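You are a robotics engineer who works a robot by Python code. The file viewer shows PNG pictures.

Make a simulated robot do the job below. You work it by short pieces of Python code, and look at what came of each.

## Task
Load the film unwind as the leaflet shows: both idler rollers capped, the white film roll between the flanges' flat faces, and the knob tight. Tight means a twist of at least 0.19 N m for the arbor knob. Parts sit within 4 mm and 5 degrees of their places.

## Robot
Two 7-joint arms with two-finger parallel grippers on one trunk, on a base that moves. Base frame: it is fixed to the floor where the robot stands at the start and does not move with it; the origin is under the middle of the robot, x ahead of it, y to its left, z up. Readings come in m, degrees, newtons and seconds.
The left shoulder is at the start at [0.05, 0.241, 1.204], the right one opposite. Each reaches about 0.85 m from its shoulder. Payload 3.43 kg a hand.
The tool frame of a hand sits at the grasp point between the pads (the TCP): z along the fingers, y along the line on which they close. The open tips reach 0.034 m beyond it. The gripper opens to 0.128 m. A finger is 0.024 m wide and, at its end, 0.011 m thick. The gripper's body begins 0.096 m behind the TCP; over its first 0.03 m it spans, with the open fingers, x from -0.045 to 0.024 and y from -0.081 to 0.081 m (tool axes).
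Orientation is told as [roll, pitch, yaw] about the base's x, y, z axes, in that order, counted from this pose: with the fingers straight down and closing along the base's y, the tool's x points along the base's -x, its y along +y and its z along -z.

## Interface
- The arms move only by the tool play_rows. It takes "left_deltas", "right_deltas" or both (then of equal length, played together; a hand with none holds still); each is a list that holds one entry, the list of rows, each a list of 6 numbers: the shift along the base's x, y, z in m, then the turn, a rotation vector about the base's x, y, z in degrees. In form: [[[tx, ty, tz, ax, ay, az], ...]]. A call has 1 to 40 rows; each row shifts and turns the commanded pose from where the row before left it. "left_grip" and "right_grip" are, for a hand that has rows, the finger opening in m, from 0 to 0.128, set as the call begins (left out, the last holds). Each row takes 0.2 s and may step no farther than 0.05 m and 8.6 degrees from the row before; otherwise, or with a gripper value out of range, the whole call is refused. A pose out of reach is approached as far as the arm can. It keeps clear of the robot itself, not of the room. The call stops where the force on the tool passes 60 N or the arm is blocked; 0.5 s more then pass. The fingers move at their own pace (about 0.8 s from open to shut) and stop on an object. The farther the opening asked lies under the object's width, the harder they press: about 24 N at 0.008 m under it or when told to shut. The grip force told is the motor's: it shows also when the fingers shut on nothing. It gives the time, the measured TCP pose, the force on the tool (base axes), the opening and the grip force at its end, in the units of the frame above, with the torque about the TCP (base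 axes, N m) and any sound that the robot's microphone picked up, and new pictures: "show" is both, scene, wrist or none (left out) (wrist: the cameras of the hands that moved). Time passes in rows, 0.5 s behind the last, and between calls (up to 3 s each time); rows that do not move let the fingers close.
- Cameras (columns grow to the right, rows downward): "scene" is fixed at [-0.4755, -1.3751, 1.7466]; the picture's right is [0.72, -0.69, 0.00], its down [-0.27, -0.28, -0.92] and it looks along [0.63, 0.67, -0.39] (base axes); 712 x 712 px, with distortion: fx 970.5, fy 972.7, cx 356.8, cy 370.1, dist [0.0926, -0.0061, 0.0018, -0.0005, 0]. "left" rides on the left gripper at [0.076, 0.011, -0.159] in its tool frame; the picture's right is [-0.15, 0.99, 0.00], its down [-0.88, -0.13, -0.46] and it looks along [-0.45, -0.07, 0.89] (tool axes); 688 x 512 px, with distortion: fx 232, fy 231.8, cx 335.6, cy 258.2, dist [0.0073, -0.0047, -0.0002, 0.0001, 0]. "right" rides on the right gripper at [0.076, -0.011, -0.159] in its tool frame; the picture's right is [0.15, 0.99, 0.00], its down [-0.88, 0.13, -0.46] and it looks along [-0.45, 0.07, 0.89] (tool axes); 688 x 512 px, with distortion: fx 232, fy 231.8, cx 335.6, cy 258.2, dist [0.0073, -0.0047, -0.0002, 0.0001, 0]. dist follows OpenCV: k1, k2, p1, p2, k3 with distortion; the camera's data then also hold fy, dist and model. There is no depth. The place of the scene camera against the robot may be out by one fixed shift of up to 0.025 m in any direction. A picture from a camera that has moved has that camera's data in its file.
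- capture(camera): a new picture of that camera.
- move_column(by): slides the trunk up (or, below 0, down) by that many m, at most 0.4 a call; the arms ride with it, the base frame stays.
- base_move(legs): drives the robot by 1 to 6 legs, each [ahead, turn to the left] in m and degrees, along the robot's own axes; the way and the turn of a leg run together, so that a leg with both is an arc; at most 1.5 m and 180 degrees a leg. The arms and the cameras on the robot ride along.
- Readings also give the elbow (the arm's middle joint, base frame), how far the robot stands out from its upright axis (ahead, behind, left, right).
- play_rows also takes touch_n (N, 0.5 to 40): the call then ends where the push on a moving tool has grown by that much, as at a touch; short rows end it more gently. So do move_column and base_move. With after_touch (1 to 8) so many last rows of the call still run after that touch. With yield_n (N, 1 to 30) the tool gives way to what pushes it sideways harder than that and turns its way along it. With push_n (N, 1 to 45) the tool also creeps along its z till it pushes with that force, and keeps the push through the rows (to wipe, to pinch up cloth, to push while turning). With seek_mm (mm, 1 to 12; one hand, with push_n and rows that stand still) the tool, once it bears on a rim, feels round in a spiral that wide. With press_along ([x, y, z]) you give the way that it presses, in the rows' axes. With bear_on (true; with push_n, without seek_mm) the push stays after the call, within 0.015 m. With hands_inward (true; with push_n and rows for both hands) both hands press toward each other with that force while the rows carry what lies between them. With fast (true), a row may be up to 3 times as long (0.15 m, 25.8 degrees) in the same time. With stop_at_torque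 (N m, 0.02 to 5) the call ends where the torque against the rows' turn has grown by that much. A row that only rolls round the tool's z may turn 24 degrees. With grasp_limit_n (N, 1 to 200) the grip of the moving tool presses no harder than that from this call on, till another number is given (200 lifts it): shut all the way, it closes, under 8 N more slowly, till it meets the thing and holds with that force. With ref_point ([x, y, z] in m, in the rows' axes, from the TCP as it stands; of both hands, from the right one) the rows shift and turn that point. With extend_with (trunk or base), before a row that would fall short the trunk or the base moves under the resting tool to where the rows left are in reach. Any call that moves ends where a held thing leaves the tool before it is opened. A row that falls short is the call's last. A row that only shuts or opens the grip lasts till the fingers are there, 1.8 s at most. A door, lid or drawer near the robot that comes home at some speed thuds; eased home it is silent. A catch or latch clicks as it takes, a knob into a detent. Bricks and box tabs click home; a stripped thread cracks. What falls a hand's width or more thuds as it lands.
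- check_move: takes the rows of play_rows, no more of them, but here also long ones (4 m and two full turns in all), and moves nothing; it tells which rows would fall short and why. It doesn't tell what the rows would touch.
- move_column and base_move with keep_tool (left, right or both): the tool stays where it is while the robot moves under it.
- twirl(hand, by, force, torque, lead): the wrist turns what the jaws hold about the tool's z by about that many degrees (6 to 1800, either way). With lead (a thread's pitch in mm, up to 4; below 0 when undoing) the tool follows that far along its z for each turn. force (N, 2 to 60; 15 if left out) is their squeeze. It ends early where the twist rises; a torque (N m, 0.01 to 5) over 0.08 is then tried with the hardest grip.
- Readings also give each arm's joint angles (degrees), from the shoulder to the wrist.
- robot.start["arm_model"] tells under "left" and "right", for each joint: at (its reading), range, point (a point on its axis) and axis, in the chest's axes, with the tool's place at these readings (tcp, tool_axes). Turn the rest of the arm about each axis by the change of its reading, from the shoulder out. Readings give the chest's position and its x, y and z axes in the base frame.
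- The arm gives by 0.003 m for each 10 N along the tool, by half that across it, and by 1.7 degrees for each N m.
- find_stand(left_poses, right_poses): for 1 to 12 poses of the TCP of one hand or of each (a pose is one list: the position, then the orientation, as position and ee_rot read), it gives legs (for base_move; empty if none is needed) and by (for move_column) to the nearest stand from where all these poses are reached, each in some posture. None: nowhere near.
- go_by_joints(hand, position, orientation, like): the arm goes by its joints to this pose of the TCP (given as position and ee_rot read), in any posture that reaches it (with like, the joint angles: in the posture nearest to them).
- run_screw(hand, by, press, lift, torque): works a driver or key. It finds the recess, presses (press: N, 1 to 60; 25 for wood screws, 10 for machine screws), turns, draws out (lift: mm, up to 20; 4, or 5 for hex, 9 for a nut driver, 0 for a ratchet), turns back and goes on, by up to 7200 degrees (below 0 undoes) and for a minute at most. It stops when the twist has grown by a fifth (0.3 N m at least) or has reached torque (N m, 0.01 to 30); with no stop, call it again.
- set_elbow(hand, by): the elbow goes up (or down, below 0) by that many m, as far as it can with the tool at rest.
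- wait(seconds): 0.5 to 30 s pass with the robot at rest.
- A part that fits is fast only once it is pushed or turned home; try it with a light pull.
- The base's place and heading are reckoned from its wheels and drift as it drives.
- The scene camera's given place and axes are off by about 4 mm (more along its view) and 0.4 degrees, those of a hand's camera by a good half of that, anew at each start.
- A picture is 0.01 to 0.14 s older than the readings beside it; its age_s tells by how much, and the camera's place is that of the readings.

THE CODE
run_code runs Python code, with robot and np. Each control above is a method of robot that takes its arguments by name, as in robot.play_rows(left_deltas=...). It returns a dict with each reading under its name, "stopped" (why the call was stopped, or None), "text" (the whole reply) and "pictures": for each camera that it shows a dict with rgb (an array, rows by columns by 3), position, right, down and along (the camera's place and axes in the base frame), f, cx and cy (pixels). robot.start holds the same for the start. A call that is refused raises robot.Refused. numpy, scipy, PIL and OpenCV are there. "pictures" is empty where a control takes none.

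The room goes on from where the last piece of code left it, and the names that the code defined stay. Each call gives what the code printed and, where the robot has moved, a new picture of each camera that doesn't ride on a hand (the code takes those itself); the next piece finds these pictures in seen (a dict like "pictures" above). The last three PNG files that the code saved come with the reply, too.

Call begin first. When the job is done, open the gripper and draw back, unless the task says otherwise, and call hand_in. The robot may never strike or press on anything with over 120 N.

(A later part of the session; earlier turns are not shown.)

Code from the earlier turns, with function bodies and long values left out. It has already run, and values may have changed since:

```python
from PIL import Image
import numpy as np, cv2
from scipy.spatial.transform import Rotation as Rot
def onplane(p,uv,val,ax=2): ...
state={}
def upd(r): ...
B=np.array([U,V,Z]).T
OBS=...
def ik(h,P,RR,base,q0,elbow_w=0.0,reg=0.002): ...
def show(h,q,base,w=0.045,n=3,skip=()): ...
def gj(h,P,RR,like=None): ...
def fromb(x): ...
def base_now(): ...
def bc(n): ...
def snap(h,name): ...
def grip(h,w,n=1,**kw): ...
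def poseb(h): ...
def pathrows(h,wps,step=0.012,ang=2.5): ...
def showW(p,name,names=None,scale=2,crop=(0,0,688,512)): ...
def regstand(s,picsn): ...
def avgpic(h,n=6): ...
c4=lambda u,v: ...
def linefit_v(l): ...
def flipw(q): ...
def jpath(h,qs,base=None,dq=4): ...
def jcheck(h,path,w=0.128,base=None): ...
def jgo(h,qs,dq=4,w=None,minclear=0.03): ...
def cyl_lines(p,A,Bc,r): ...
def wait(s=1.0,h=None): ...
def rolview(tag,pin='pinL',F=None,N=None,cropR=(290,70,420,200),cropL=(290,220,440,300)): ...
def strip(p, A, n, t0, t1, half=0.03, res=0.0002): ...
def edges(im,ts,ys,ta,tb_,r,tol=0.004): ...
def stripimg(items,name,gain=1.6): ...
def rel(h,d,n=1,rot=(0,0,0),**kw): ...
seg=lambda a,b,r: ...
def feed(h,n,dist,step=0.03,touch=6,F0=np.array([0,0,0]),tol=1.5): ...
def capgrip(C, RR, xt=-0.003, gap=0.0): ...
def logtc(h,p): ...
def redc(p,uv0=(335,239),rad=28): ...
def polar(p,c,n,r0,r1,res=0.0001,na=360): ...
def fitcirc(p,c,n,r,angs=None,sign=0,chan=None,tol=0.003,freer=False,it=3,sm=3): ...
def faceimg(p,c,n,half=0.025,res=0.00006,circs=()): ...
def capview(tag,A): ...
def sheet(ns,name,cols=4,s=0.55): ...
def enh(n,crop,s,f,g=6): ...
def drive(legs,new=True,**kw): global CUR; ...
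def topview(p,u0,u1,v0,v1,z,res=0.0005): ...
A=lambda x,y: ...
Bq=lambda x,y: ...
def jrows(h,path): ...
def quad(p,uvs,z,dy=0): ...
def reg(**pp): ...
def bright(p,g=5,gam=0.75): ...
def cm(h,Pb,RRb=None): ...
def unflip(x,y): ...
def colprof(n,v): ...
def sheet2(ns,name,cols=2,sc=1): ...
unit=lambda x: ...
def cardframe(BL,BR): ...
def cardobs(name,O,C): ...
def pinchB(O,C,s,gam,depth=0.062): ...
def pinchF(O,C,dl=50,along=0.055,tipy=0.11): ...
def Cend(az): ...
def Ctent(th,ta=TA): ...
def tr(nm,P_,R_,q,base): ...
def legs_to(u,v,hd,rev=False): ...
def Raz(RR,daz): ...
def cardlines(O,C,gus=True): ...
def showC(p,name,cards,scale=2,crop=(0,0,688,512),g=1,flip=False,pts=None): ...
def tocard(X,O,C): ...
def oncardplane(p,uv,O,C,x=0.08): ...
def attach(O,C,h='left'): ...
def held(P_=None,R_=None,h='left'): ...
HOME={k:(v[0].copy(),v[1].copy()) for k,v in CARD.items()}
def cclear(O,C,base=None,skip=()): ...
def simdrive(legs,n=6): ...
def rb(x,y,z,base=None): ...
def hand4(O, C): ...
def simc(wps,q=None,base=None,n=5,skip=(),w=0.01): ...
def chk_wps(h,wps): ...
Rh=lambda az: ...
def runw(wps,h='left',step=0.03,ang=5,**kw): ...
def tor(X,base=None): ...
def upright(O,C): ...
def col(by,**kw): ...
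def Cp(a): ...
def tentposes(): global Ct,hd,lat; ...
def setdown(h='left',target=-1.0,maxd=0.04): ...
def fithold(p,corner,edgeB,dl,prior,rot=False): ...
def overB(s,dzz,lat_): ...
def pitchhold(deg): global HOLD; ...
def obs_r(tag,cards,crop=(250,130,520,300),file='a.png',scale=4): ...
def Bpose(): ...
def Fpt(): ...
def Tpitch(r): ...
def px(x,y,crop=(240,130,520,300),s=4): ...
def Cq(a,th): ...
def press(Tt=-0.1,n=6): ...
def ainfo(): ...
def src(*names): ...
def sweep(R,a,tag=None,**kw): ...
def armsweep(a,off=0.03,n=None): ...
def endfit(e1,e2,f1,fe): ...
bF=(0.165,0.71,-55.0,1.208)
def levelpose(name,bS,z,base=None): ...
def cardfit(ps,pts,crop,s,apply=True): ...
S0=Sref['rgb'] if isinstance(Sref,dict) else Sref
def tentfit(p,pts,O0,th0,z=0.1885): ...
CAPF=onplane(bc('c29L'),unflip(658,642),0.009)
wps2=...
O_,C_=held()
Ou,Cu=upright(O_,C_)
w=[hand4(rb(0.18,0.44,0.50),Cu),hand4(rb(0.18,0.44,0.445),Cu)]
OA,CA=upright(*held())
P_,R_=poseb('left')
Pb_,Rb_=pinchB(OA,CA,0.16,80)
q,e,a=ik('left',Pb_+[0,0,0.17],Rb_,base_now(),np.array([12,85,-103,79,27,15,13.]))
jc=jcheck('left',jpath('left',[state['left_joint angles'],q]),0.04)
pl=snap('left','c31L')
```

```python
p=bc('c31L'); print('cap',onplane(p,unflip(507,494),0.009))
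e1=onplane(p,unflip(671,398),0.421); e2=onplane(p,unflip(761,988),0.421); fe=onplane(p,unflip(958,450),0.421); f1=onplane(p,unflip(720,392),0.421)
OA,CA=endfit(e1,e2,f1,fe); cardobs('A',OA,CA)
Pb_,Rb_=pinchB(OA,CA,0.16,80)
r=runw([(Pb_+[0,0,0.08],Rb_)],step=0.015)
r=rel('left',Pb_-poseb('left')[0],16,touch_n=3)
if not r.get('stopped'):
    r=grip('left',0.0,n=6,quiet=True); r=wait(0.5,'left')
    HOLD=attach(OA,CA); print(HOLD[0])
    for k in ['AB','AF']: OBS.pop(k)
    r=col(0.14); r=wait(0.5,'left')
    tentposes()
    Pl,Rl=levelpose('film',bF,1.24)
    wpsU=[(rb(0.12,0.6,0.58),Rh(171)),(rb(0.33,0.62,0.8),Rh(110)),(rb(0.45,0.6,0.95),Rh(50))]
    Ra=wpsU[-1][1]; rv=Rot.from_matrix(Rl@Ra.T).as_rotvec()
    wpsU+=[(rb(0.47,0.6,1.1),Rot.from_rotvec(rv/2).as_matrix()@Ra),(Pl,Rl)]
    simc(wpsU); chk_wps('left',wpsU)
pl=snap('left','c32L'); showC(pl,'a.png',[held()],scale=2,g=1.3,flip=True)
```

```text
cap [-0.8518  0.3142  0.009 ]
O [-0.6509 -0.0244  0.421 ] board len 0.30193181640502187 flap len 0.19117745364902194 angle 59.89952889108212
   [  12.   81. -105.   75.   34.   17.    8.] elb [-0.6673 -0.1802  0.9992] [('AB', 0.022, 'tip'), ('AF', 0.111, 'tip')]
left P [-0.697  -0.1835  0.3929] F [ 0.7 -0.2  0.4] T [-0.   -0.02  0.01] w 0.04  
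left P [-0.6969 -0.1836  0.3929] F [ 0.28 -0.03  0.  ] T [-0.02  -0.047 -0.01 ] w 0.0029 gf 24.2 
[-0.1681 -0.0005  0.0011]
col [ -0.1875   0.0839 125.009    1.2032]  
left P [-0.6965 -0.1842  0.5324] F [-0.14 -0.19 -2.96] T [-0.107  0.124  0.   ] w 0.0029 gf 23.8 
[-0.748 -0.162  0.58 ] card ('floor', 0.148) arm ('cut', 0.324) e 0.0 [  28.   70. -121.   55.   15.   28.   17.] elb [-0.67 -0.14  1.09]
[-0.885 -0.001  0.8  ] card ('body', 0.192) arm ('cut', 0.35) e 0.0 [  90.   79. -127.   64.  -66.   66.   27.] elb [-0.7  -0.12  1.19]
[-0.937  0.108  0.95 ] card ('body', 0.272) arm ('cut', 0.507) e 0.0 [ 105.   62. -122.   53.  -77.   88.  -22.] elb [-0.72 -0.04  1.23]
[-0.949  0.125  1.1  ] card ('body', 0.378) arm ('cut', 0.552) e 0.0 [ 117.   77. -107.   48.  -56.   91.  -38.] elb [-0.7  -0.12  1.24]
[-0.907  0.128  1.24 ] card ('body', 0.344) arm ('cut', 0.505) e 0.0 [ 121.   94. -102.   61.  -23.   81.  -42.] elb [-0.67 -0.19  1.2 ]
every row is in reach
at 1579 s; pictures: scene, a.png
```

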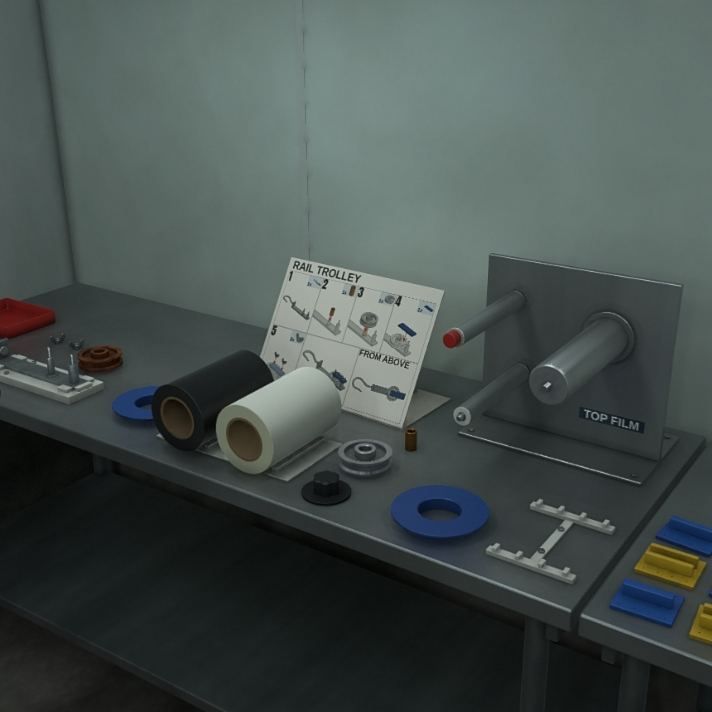

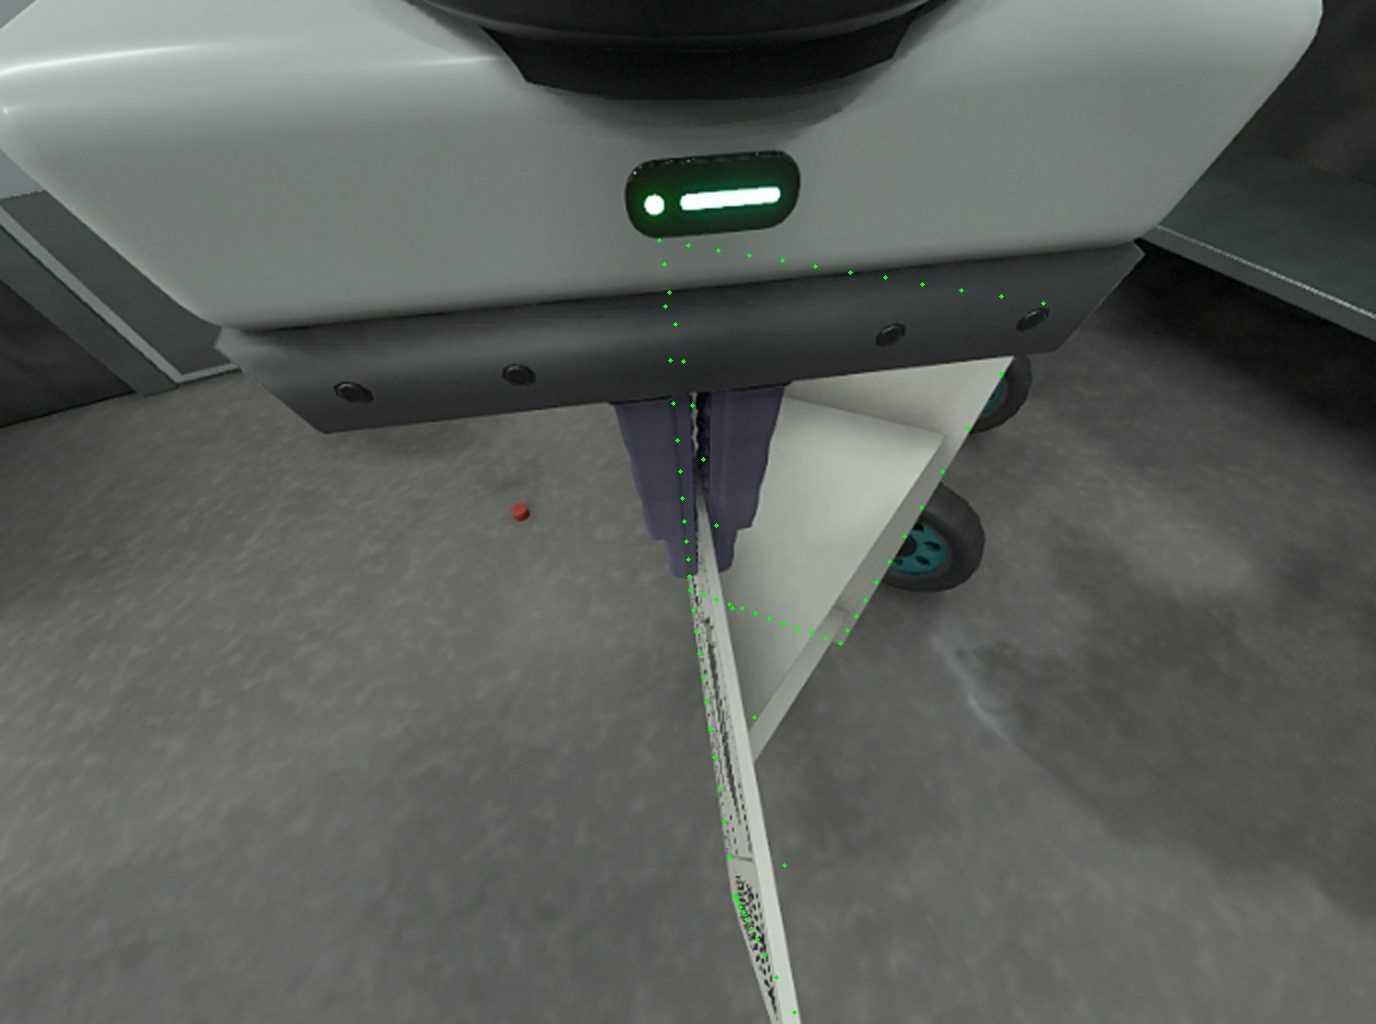

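```python
r=runw(wpsU,step=0.025,ang=4); r=rel('left',[0,0,0.04],3); r=wait(0.6,'left')
r=robot.set_elbow(hand='right',by=-0.05); upd(r); print(state['right_joint angles'],state['stands out'])
b=base_now(); T1=np.array([0.15,0.52]); d=T1-b[:2]; a=np.degrees(np.arctan2(d[1],d[0]))+180
L=[[0,float((a-b[2])%360)],[-float(np.linalg.norm(d)),0],[0,float(265.5-a)],[-0.19,0],[0,39.5]]; print(L); simdrive(L,4)
```

```text
[  27.   70. -120.   54.   15.   28.   17.] elb [-0.6739 -0.1393  1.0895] [('cut', 0.323, 'cam'), ('floor', 0.543, 'tip')]
   [  79.   80. -114.   63.  -70.   68.   27.] elb [-0.7012 -0.1292  1.1813] [('cut', 0.485, 'body'), ('floor', 0.763, 'tip')]
   [  96.   65. -105.   55.  -86.   93.  -20.] elb [-0.7223 -0.0475  1.2135] [('cut', 0.584, 'elbow'), ('black', 0.827, 'upper')]
   [103.  77. -87.  48. -63.  94. -37.] elb [-0.7067 -0.1146  1.2236] [('cut', 0.549, 'elbow'), ('black', 0.827, 'upper')]
   [ 97.  94. -81.  62. -19.  80. -44.] elb [-0.6672 -0.1929  1.2057] [('cut', 0.507, 'fore'), ('black', 0.827, 'upper')]
left P [-0.9061  0.1273  1.2812] F [ 0.4 -0.2 -3.3] T [-0.48  0.07 -0.03] w 0.0029  
left P [-0.906   0.1272  1.2814] F [ 0.13 -0.11 -2.65] T [-0.508  0.013  0.01 ] w 0.0029 gf 23.8 
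[-40.9, 15.5, 9.2, 86.3, 22.2, -36.0, -130.0] [0.483, 0.28, 0.784, 0.473]
[[0, 107.23462312586805], [-0.5511766194832012, 0], [0, 33.256361215504], [-0.19, 0], [0, 39.5]]
[ -0.19   0.08 151.82] [('body', 0.341), ('cut', 0.362)] L cut 0.4 R table 0.3
[ -0.19   0.08 178.63] [('cut', 0.288), ('body', 0.341)] L cut 0.48 R table 0.43
[ -0.19   0.08 205.43] [('cut', 0.327), ('body', 0.341)] L table 0.49 R floor 0.48
[ -0.19   0.08 232.24] [('body', 0.341), ('table', 0.474)] L white 0.29 R floor 0.48
[ -0.1    0.19 232.24] [('body', 0.341), ('table', 0.408)] L white 0.21 R floor 0.48
[ -0.02   0.3  232.24] [('body', 0.341), ('white', 0.35)] L white 0.17 R lwall 0.43
[  0.07   0.41 232.24] [('white', 0.253), ('table', 0.306)] L black 0.14 R lwall 0.33
[  0.15   0.52 232.24] [('white', 0.176), ('black', 0.21)] L black 0.15 R lwall 0.22
[  0.15   0.52 240.56] [('white', 0.13), ('black', 0.156)] L black 0.18 R lwall 0.25
[  0.15   0.52 248.87] [('white', 0.123), ('black', 0.127)] L strap 0.19 R lwall 0.28
[  0.15   0.52 257.19] [('white', 0.123), ('black', 0.125)] L strap 0.19 R lwall 0.33
[  0.15   0.52 265.5 ] [('black', 0.125), ('white', 0.125)] L RB 0.17 R lwall 0.37
[  0.15   0.57 265.5 ] [('black', 0.124), ('white', 0.126)] L RB 0.18 R lwall 0.32
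[  0.16   0.61 265.5 ] [('black', 0.124), ('white', 0.126)] L RB 0.19 R lwall 0.28
[  0.16   0.66 265.5 ] [('black', 0.125), ('white', 0.127)] L strap 0.19 R lwall 0.23
[  0.16   0.71 265.5 ] [('black', 0.125), ('white', 0.128)] L strap 0.19 R lwall 0.18
[  0.16   0.71 275.38] [('black', 0.126), ('white', 0.143)] L strap 0.19 R lwall 0.24
[  0.16   0.71 285.25] [('black', 0.13), ('RB', 0.136)] L wall 0.18 R lwall 0.29
[  0.16   0.71 295.13] [('RB', 0.093), ('black', 0.181)] L lwall 0.15 R lwall 0.35
[  0.16   0.71 305.  ] [('RB', 0.146), ('wall', 0.169)] L lwall 0.07 R lwall 0.41
at 1597 s; pictures: scene
```

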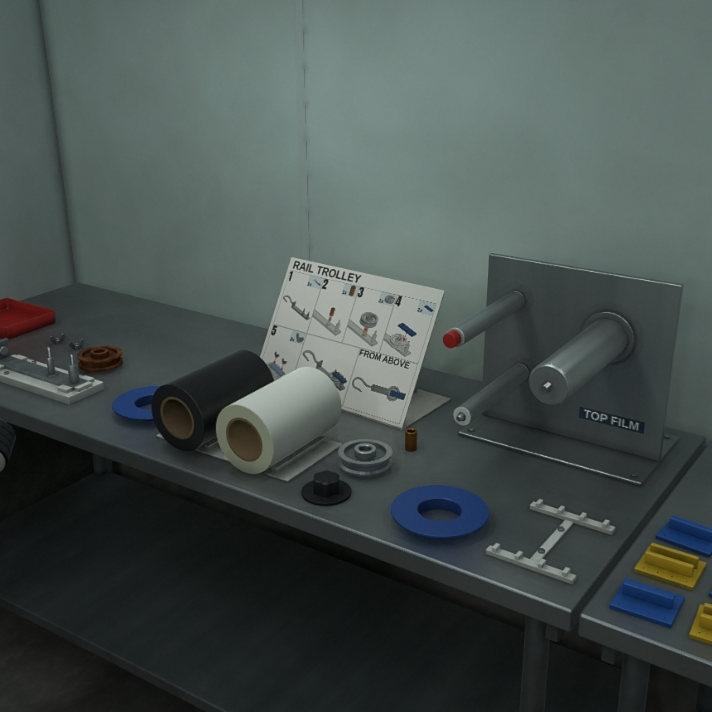

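```python
r=drive(L[:1]); b=base_now(); d=T1-b[:2]; print(np.degrees(np.arctan2(d[1],d[0]))+180-360,b)
r=drive([[-float(np.linalg.norm(d)),0]])
if not r.get('stopped'):
    b=base_now(); r=drive([[0,float(-94.5-b[2])]])
r=wait(0.5,'left')
ps=snap('scene','c33S'); showC(ps,'a.png',[held()],scale=3,crop=(30,80,430,440))
```

```text
stand 77 [  -0.1873    0.0837 -128.4062    1.2033] None  [0.484, 0.28, 0.784, 0.472]
-127.70550713713828 (-0.18729524737107764, 0.08367762755833447, -128.40616808790833, 1.2033)
stand 78 [   0.1479    0.5088 -128.1627    1.2051] None  [0.484, 0.28, 0.784, 0.472]
stand 79 [  0.1482   0.5089 -95.2168   1.2051] None  [0.484, 0.28, 0.784, 0.473]
left P [0.6679 0.0115 1.2767] F [-0.21 -0.26 -2.74] T [ 0.349 -0.388  0.02 ] w 0.0029 gf 24.2
at 1608 s; pictures: scene, a.png
```

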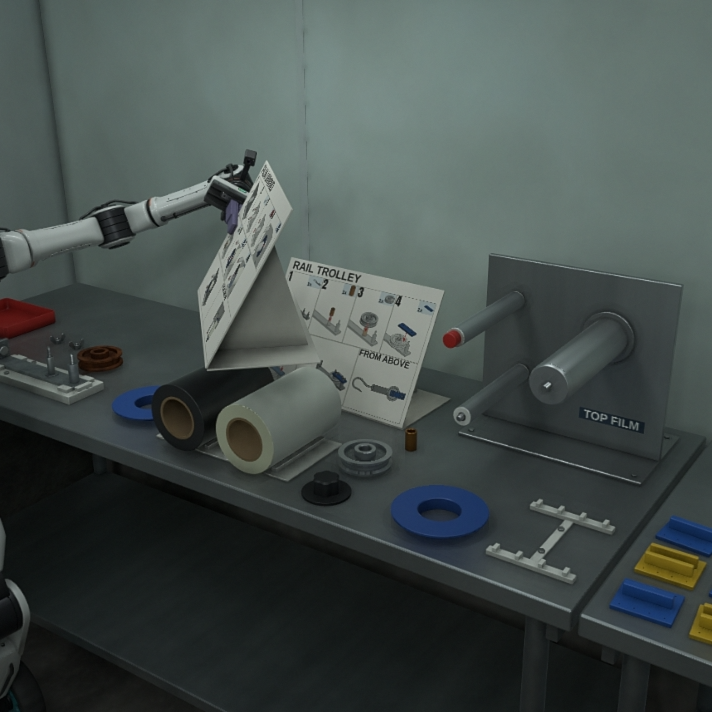

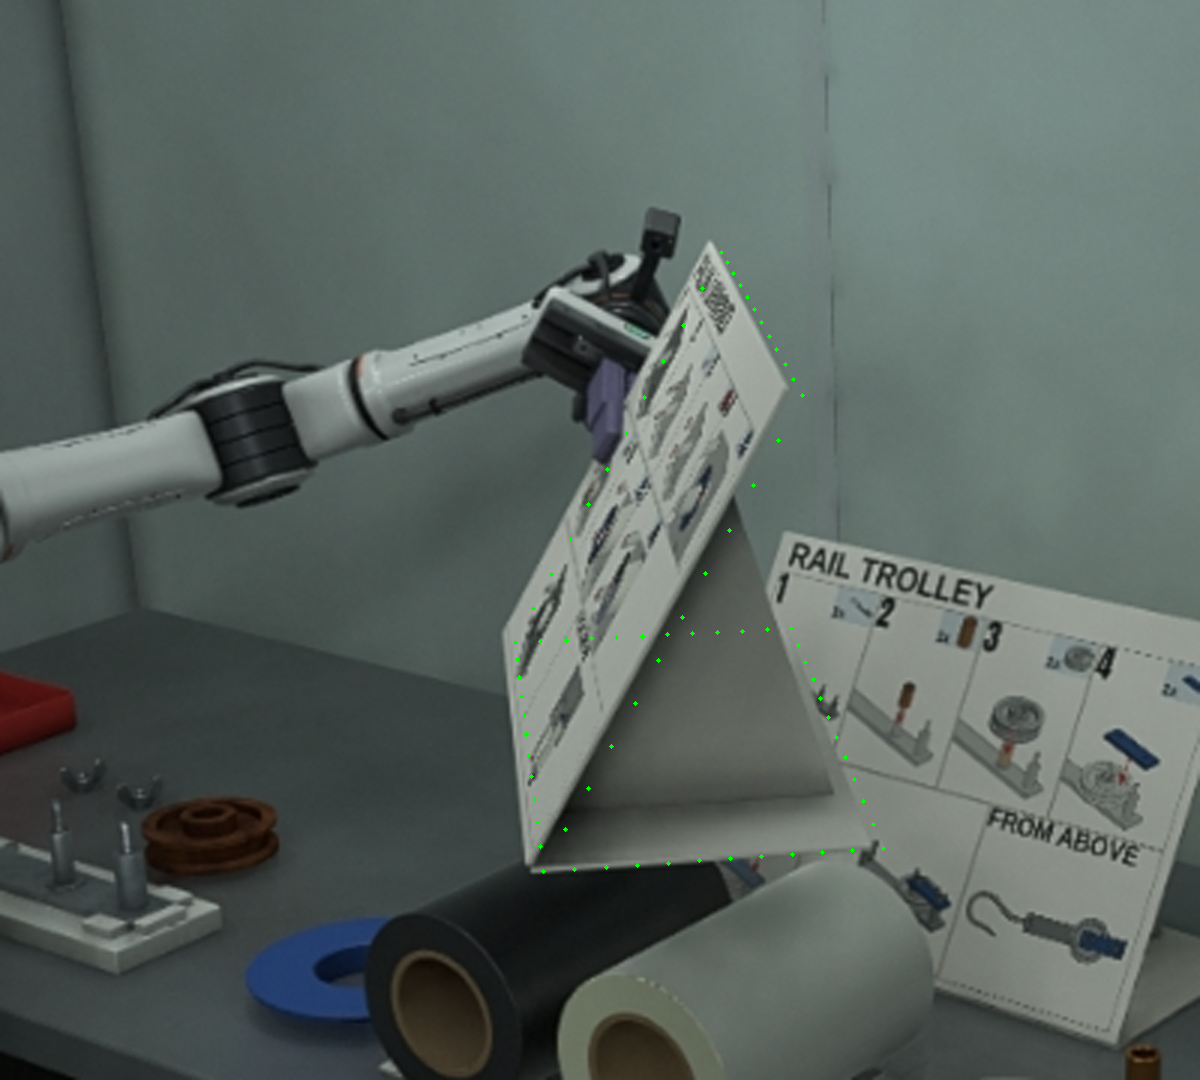

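```python
cardfit(ps,dict(TL=(710,241),TR=(789,385),BR=(530,870),BL=(503,634),KR=(873,848)),(30,80),3)
b=base_now(); d=np.array([0.162,0.70])-b[:2]; a=np.degrees(np.arctan2(d[1],d[0]))-180
L=[[0,float(a-b[2])],[-float(np.linalg.norm(d)),0],[0,float(-56-a)]]; print(L); simdrive(L,2)
if abs(L[0][1])<1.5: L=L[1:]
r=drive(L[:-1]); b=base_now(); r=drive([[0,float(-56-b[2])]]); r=wait(0.5,'left')
ps=snap('scene','c34S'); showC(ps,'a.png',[held()],scale=3,crop=(0,80,400,440))
```

```text
shift [0.0024 0.0109] [ 0.2  2.7 -0.1  2.2  0.3 -1.6  0.7  1.5 -1.1 -1.7]
[0.0024 0.0109 0.    ] (0.1508581430772159, 0.5200026579530964, -95.19406470271147, 1.2051)
[[0, 1.6519685042567573], [-0.18034185348841733, 0], [0, 37.542096198454715]]
[  0.15   0.52 -94.37] [('black', 0.125), ('white', 0.125)] L RB 0.17 R lwall 0.37
[  0.15   0.52 -93.54] [('black', 0.124), ('white', 0.125)] L RB 0.17 R lwall 0.38
[  0.16   0.61 -93.54] [('black', 0.124), ('white', 0.126)] L RB 0.19 R lwall 0.29
[  0.16   0.7  -93.54] [('black', 0.125), ('white', 0.128)] L strap 0.2 R lwall 0.2
[  0.16   0.7  -74.77] [('black', 0.129), ('RB', 0.135)] L wall 0.18 R lwall 0.3
[  0.16   0.7  -56.  ] [('RB', 0.123), ('wall', 0.172)] L lwall 0.08 R lwall 0.41
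stand 80 [  0.1613   0.6971 -93.6519   1.2044] None  [0.484, 0.28, 0.784, 0.472]
stand 81 [  0.1614   0.6971 -55.1004   1.2044] None  [0.484, 0.28, 0.784, 0.473]
left P [0.8783 0.6517 1.2777] F [-0.42 -0.11 -2.95] T [ 0.504 -0.032  0.   ] w 0.0029 gf 23.6
at 1613 s; pictures: scene, a.png
```

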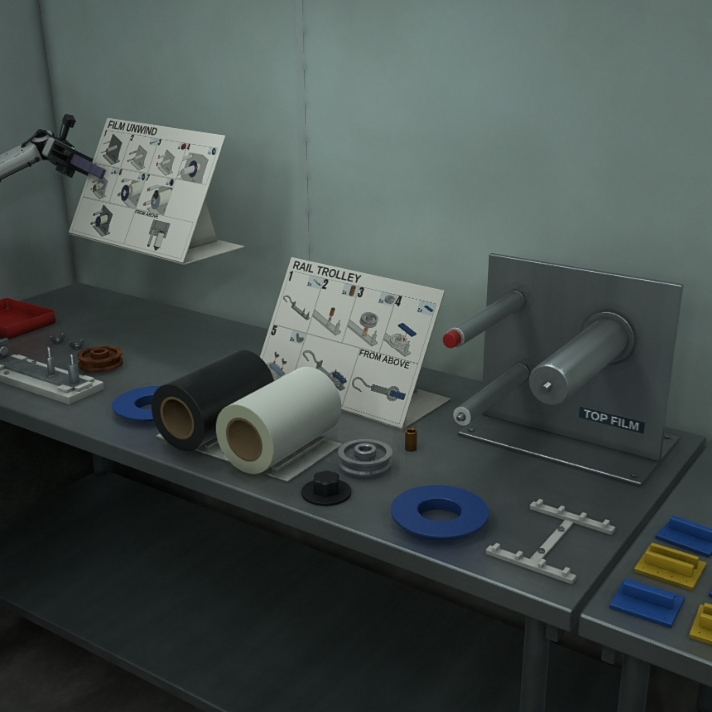

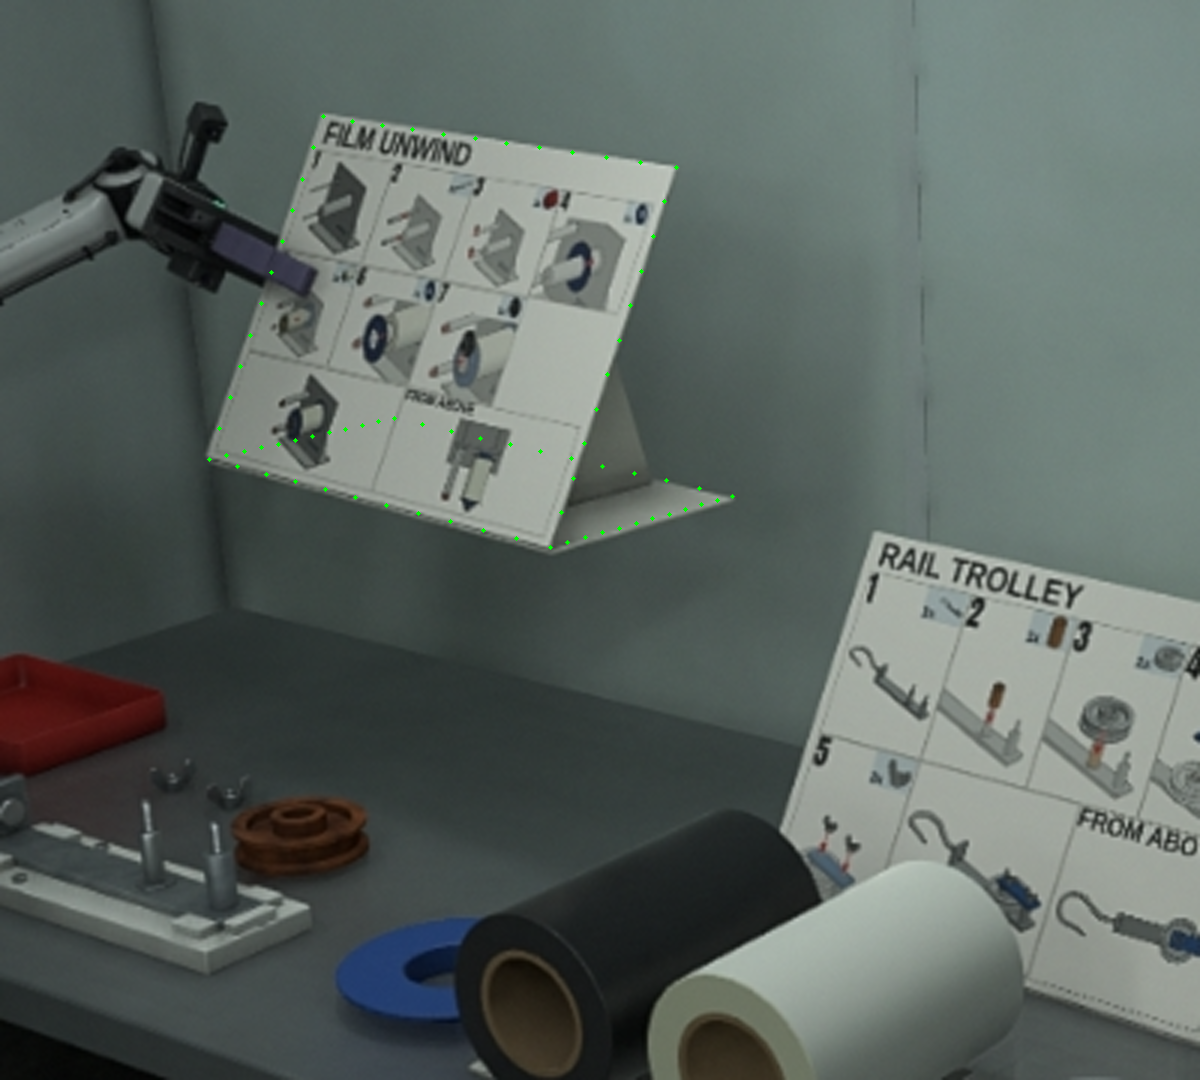

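```python
Oh,Ch=HOME['film']
w=[hand4(Oh+[0,0,0.2],Ch),hand4(Oh+[0,0,0.1],Ch),hand4(Oh+[0,0,0.022],Ch)]
simc(w,skip=('table',)); chk_wps('left',w)
r=runw(w,step=0.015,ang=3); r=wait(0.5,'left')
ps=snap('scene','c35S')
a=cv2.resize(np.ascontiguousarray(ps['rgb'][170:400,30:290]),None,fx=3,fy=3,interpolation=cv2.INTER_CUBIC); b_=cv2.resize(np.ascontiguousarray(S0[170:400,30:290]),None,fx=3,fy=3,interpolation=cv2.INTER_CUBIC)
Image.fromarray(np.hstack([a,((a.astype(int)+b_)//2).astype(np.uint8)])).save('a.png')
```

```text
[0.885 0.666 1.205] card ('RB', 0.134) arm ('lwall', 0.067) e 0.0 [ 93.  95. -85.  60. -15.  81. -51.] elb [0.64 0.98 1.21]
[0.885 0.666 1.105] card ('tray', 0.085) arm ('lwall', 0.066) e 0.0 [  86.   94. -100.   59.    1.   79.  -70.] elb [0.64 0.98 1.2 ]
[0.885 0.666 1.027] card ('tray', 0.059) arm ('lwall', 0.073) e 0.0 [  76.   88. -110.   53.   16.   81.  -85.] elb [0.66 0.95 1.19]
every row is in reach
   [ 91.  95. -83.  60. -14.  81. -51.] elb [0.6376 0.9787 1.2066] [('lwall', 0.068, 'elbow'), ('wall', 0.175, 'body')]
   [ 82.  94. -96.  60.   1.  79. -70.] elb [0.6405 0.9745 1.2027] [('lwall', 0.07, 'elbow'), ('tray', 0.168, 'body')]
   [  72.   88. -105.   53.   15.   82.  -85.] elb [0.6562 0.9498 1.1906] [('lwall', 0.091, 'elbow'), ('tray', 0.092, 'box')]
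left P [0.884  0.6672 1.0289] F [ 0.07  0.02 -2.35] T [ 0.508 -0.013  0.01 ] w 0.0029 gf 24.1
at 1619 s; pictures: scene, a.png
```

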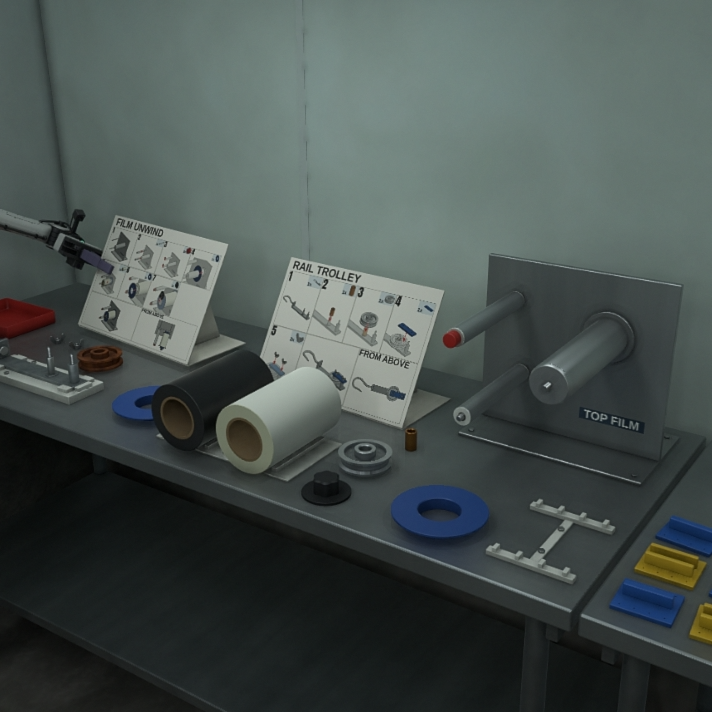

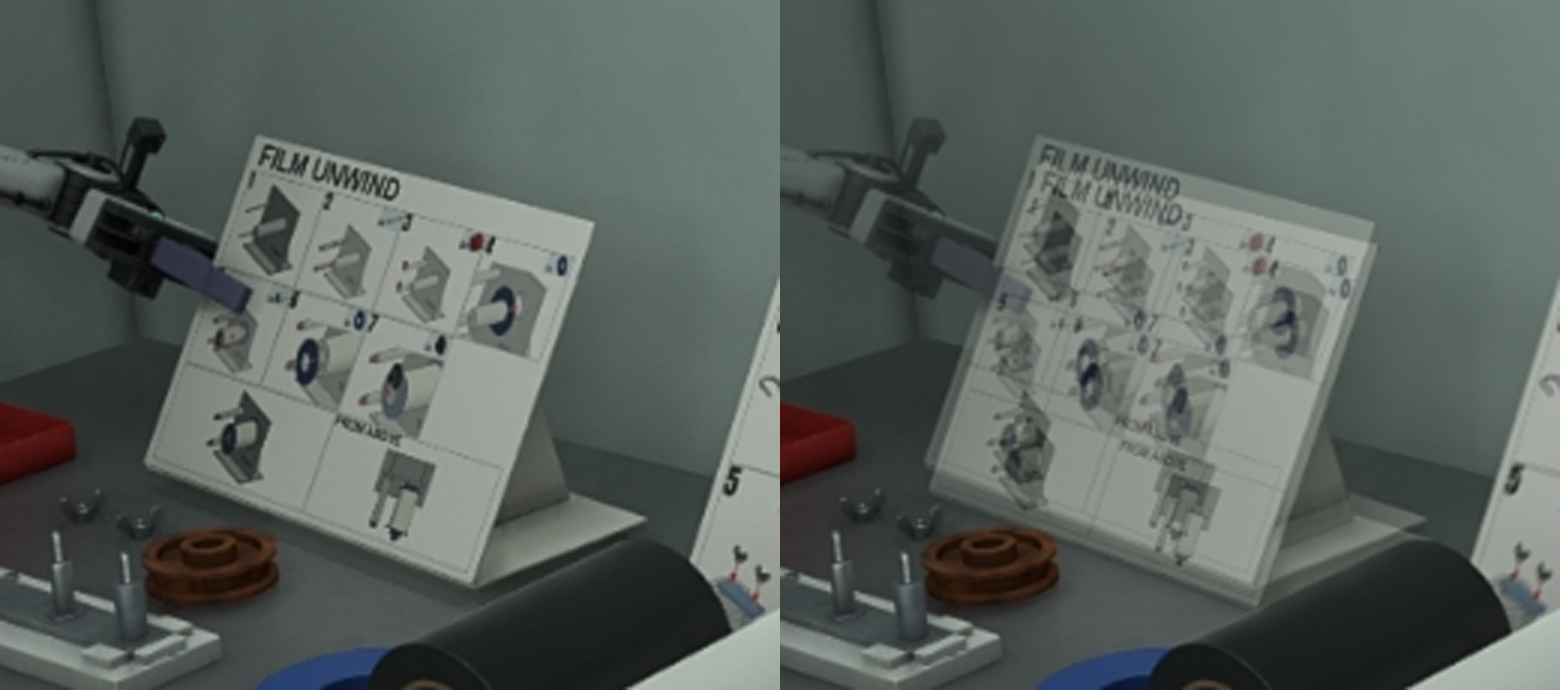

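```python
r=rel('left',[0,0,-0.008],3)
r=setdown(maxd=0.025); print(held()[0],Oh); OFilm,CFilm=held()
r=grip('left',0.04,n=4,quiet=True); r=wait(0.5,'left'); HOLD=None
cardobs('F',OFilm,CFilm)
P_,R_=poseb('left'); w=[(P_-R_[:,2]*0.09,R_),(P_-R_[:,2]*0.09+[-0.03,0,0.2],R_)]
simc(w[:1],w=0.04,skip=('FB','FF'));simc(w,w=0.04); chk_wps('left',w)
```

```text
left P [0.884  0.6685 1.0201] F [-0.1  0.  -3.4] T [ 0.47 -0.03 -0.03] w 0.0029  
left p [0.7282, 0.8537, 1.0077] rot [74.3, 58.8, 168.5] F [1.1, 0.3, -1.8] T [0.3, 0.08, 0.03] w 0.0029 gf 24.2 J [68.2, 85.5, -107.0, 50.1, 20.5, 83.1, -89.1]
STOPPED stopped in row 7 (left hand): the force on the tool changed by as much as was asked; the commanded pose now lies on the row's line, as far along as the tool got
  | left joints allow a turn about the tool's z of: [80.0, -260.0] | stops so far: 2 | stopped in row 7 (left hand): the force on the tool changed by as much as was asked; the commanded pose now lies on the row's line, as far along as the tool got
left P [0.884  0.6665 1.0077] F [ 1.1  0.1 -1.8] T [0.31 0.02 0.03] w 0.0029  stopped in row 7 (left hand): the force on the tool changed by as much as was asked; the commanded pose now lies on the row's line, as far along as the tool got
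left P [0.8841 0.6666 1.0077] F [-0.26  0.02 -1.66] T [0.257 0.008 0.01 ] w 0.0029 gf 23.6 
left P [0.8838 0.6664 1.0077] F [ 1.3  0.  -0.7] T [-0.33 -0.    0.14] w 0.0029  
left P [0.8838 0.6663 1.0077] F [1.13 0.27 2.54] T [0.096 0.021 0.   ] w 0.0029 gf 23.9 
[0.8037 0.6993 0.8637] [0.8049 0.7014 0.8615]
left P [0.8838 0.6663 1.0077] F [-0.19  0.28  0.18] T [ 0.018  0.037 -0.01 ] w 0.0398 gf 0.0 
[0.899 0.754 1.02 ] card ('', 9) arm ('tray', 0.071) e 0.0 [  60.   82. -110.   28.   30.  103.  -88.] elb [0.66 0.93 1.17]
[0.899 0.754 1.02 ] card ('', 9) arm ('FB', 0.017) e 0.0 [  60.   82. -110.   28.   30.  103.  -88.] elb [0.66 0.93 1.17]
[0.869 0.754 1.22 ] card ('', 9) arm ('FB', 0.024) e 0.0 [ 73. 104. -70.  57.  -6.  91. -55.] elb [0.61 1.01 1.23]
every row is in reach
at 1626 s; pictures: scene
```

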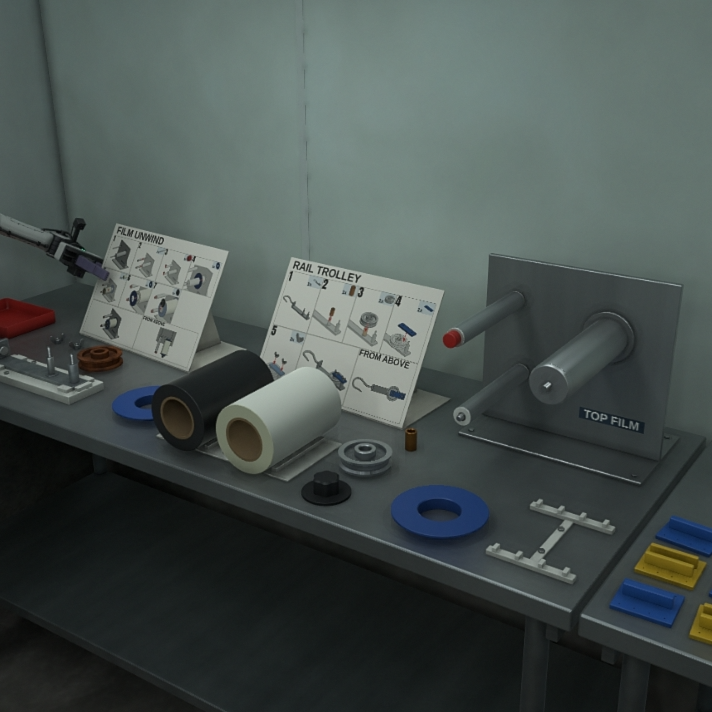

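```python
r=rel('left',-R_[:,2]*0.09,18,touch_n=3)
P_,R_=poseb('left')
w=[(P_+[-0.07,0,0.06],R_),(P_+[-0.12,-0.02,0.14],R_),(P_+[-0.12,-0.07,0.22],R_)]
simc(w,w=0.04,skip=('FB','FF'));simc(w,w=0.04); chk_wps('left',w)
ps=snap('scene','c36S')
a=cv2.resize(np.ascontiguousarray(ps['rgb'][170:400,30:290]),None,fx=3,fy=3,interpolation=cv2.INTER_CUBIC)
Image.fromarray(np.hstack([a,((a.astype(int)+b_)//2).astype(np.uint8)])).save('a.png')
```

```text
left P [0.8974 0.7544 1.0174] F [-0.7 -0.8  0. ] T [-0.03 -0.03  0.02] w 0.0398  
[0.827 0.754 1.077] card ('', 9) arm ('lwall', 0.019) e 0.0 [ 63. 108. -96.  70.  14.  84. -85.] elb [0.6  1.02 1.24]
[0.777 0.734 1.157] card ('', 9) arm ('lwall', -0.012) e 0.0 [ 62. 121. -83.  90.  11.  76. -76.] elb [0.54 1.05 1.27]
[0.777 0.684 1.237] card ('', 9) arm ('lwall', -0.011) e 0.0 [ 57. 121. -65.  93.   9.  69. -62.] elb [0.55 1.05 1.29]
[0.827 0.754 1.077] card ('', 9) arm ('lwall', 0.019) e 0.0 [ 63. 108. -96.  70.  14.  84. -85.] elb [0.6  1.02 1.24]
[0.777 0.734 1.157] card ('', 9) arm ('lwall', -0.012) e 0.0 [ 62. 121. -83.  90.  11.  76. -76.] elb [0.54 1.05 1.27]
[0.777 0.684 1.237] card ('', 9) arm ('lwall', -0.011) e 0.0 [ 57. 121. -65.  93.   9.  69. -62.] elb [0.55 1.05 1.29]
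every row is in reach
at 1630 s; pictures: scene, a.png
```

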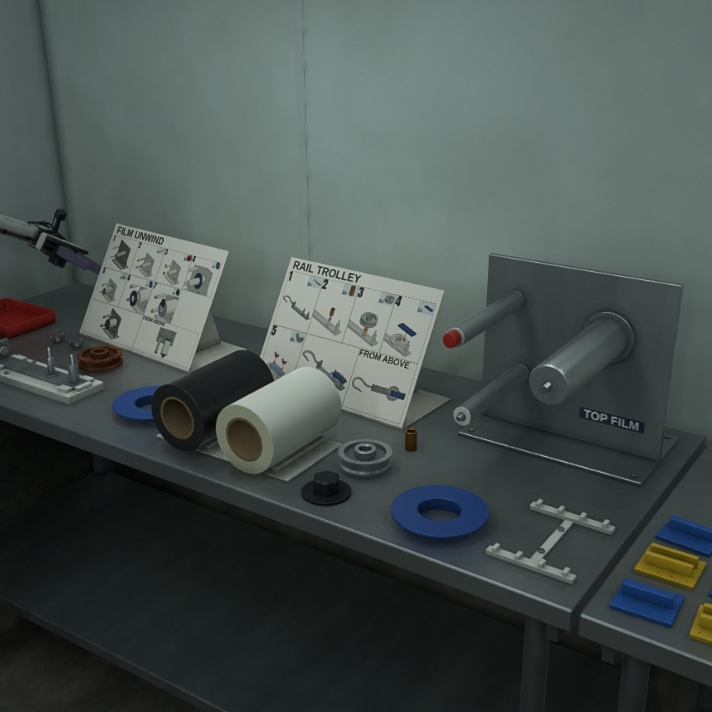

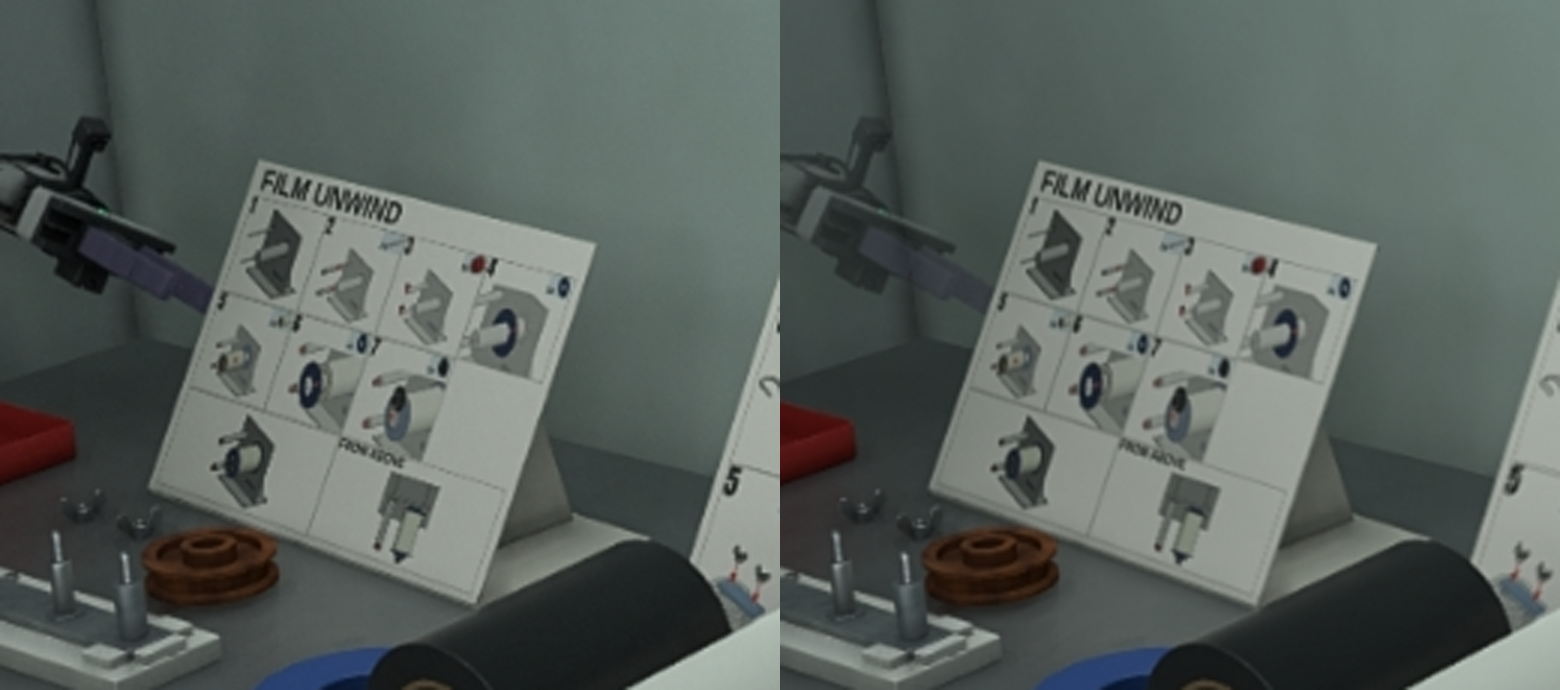

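```python
print(state.get('trunk travel'))
w=[(P_+[0.005,0,0.12],R_),(P_+[0.01,-0.005,0.25],R_)]
q=simc(w,w=0.04,skip=('FB','FF')); simc(w,w=0.04); chk_wps('left',w)
b=base_now()
for a in range(0,-45,-5):
    show('left',q,(b[0],b[1],b[2]+a,b[3]),0.04)
```

```text
None
[0.902 0.754 1.137] card ('', 9) arm ('lwall', 0.073) e 0.0 [ 77.  94. -89.  41.   1.  97. -68.] elb [0.64 0.97 1.2 ]
[0.907 0.749 1.267] card ('', 9) arm ('lwall', 0.074) e 0.0 [ 98.  87. -64.  33. -33. 105. -43.] elb [0.66 0.94 1.22]
[0.902 0.754 1.137] card ('', 9) arm ('FB', 0.025) e 0.0 [ 77.  94. -89.  41.   1.  97. -68.] elb [0.64 0.97 1.2 ]
[0.907 0.749 1.267] card ('', 9) arm ('FB', 0.044) e 0.0 [ 98.  87. -64.  33. -33. 105. -43.] elb [0.66 0.94 1.22]
every row is in reach
   [ 98.  87. -64.  33. -33. 105. -43.] elb [0.6589 0.9448 1.2176] [('lwall', 0.083, 'wrist'), ('FB', 0.119, 'tip'), ('wall', 0.153, 'body')]
   [ 98.  87. -64.  33. -33. 105. -43.] elb [0.6786 0.9004 1.2176] [('FB', 0.115, 'finger'), ('wall', 0.14, 'body'), ('lwall', 0.14, 'elbow')]
   [ 98.  87. -64.  33. -33. 105. -43.] elb [0.6943 0.8546 1.2176] [('FB', 0.108, 'body'), ('wall', 0.133, 'body'), ('lwall', 0.186, 'elbow')]
   [ 98.  87. -64.  33. -33. 105. -43.] elb [0.706  0.8075 1.2176] [('FB', 0.104, 'box'), ('wall', 0.126, 'wrist'), ('strap', 0.196, 'upper')]
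   [ 98.  87. -64.  33. -33. 105. -43.] elb [0.7135 0.7596 1.2176] [('FB', 0.103, 'box'), ('wall', 0.123, 'wrist'), ('strap', 0.196, 'upper')]
   [ 98.  87. -64.  33. -33. 105. -43.] elb [0.7169 0.7112 1.2176] [('FB', 0.101, 'body'), ('wall', 0.127, 'wrist'), ('strap', 0.196, 'upper')]
   [ 98.  87. -64.  33. -33. 105. -43.] elb [0.716  0.6627 1.2176] [('FB', 0.098, 'body'), ('wall', 0.137, 'wrist'), ('strap', 0.196, 'upper')]
   [ 98.  87. -64.  33. -33. 105. -43.] elb [0.7108 0.6145 1.2176] [('FB', 0.097, 'body'), ('wall', 0.153, 'wrist'), ('strap', 0.196, 'upper')]
   [ 98.  87. -64.  33. -33. 105. -43.] elb [0.7015 0.5669 1.2176] [('FB', 0.101, 'body'), ('wall', 0.175, 'wrist'), ('strap', 0.196, 'upper')]
at 1630 s; pictures: scene
```

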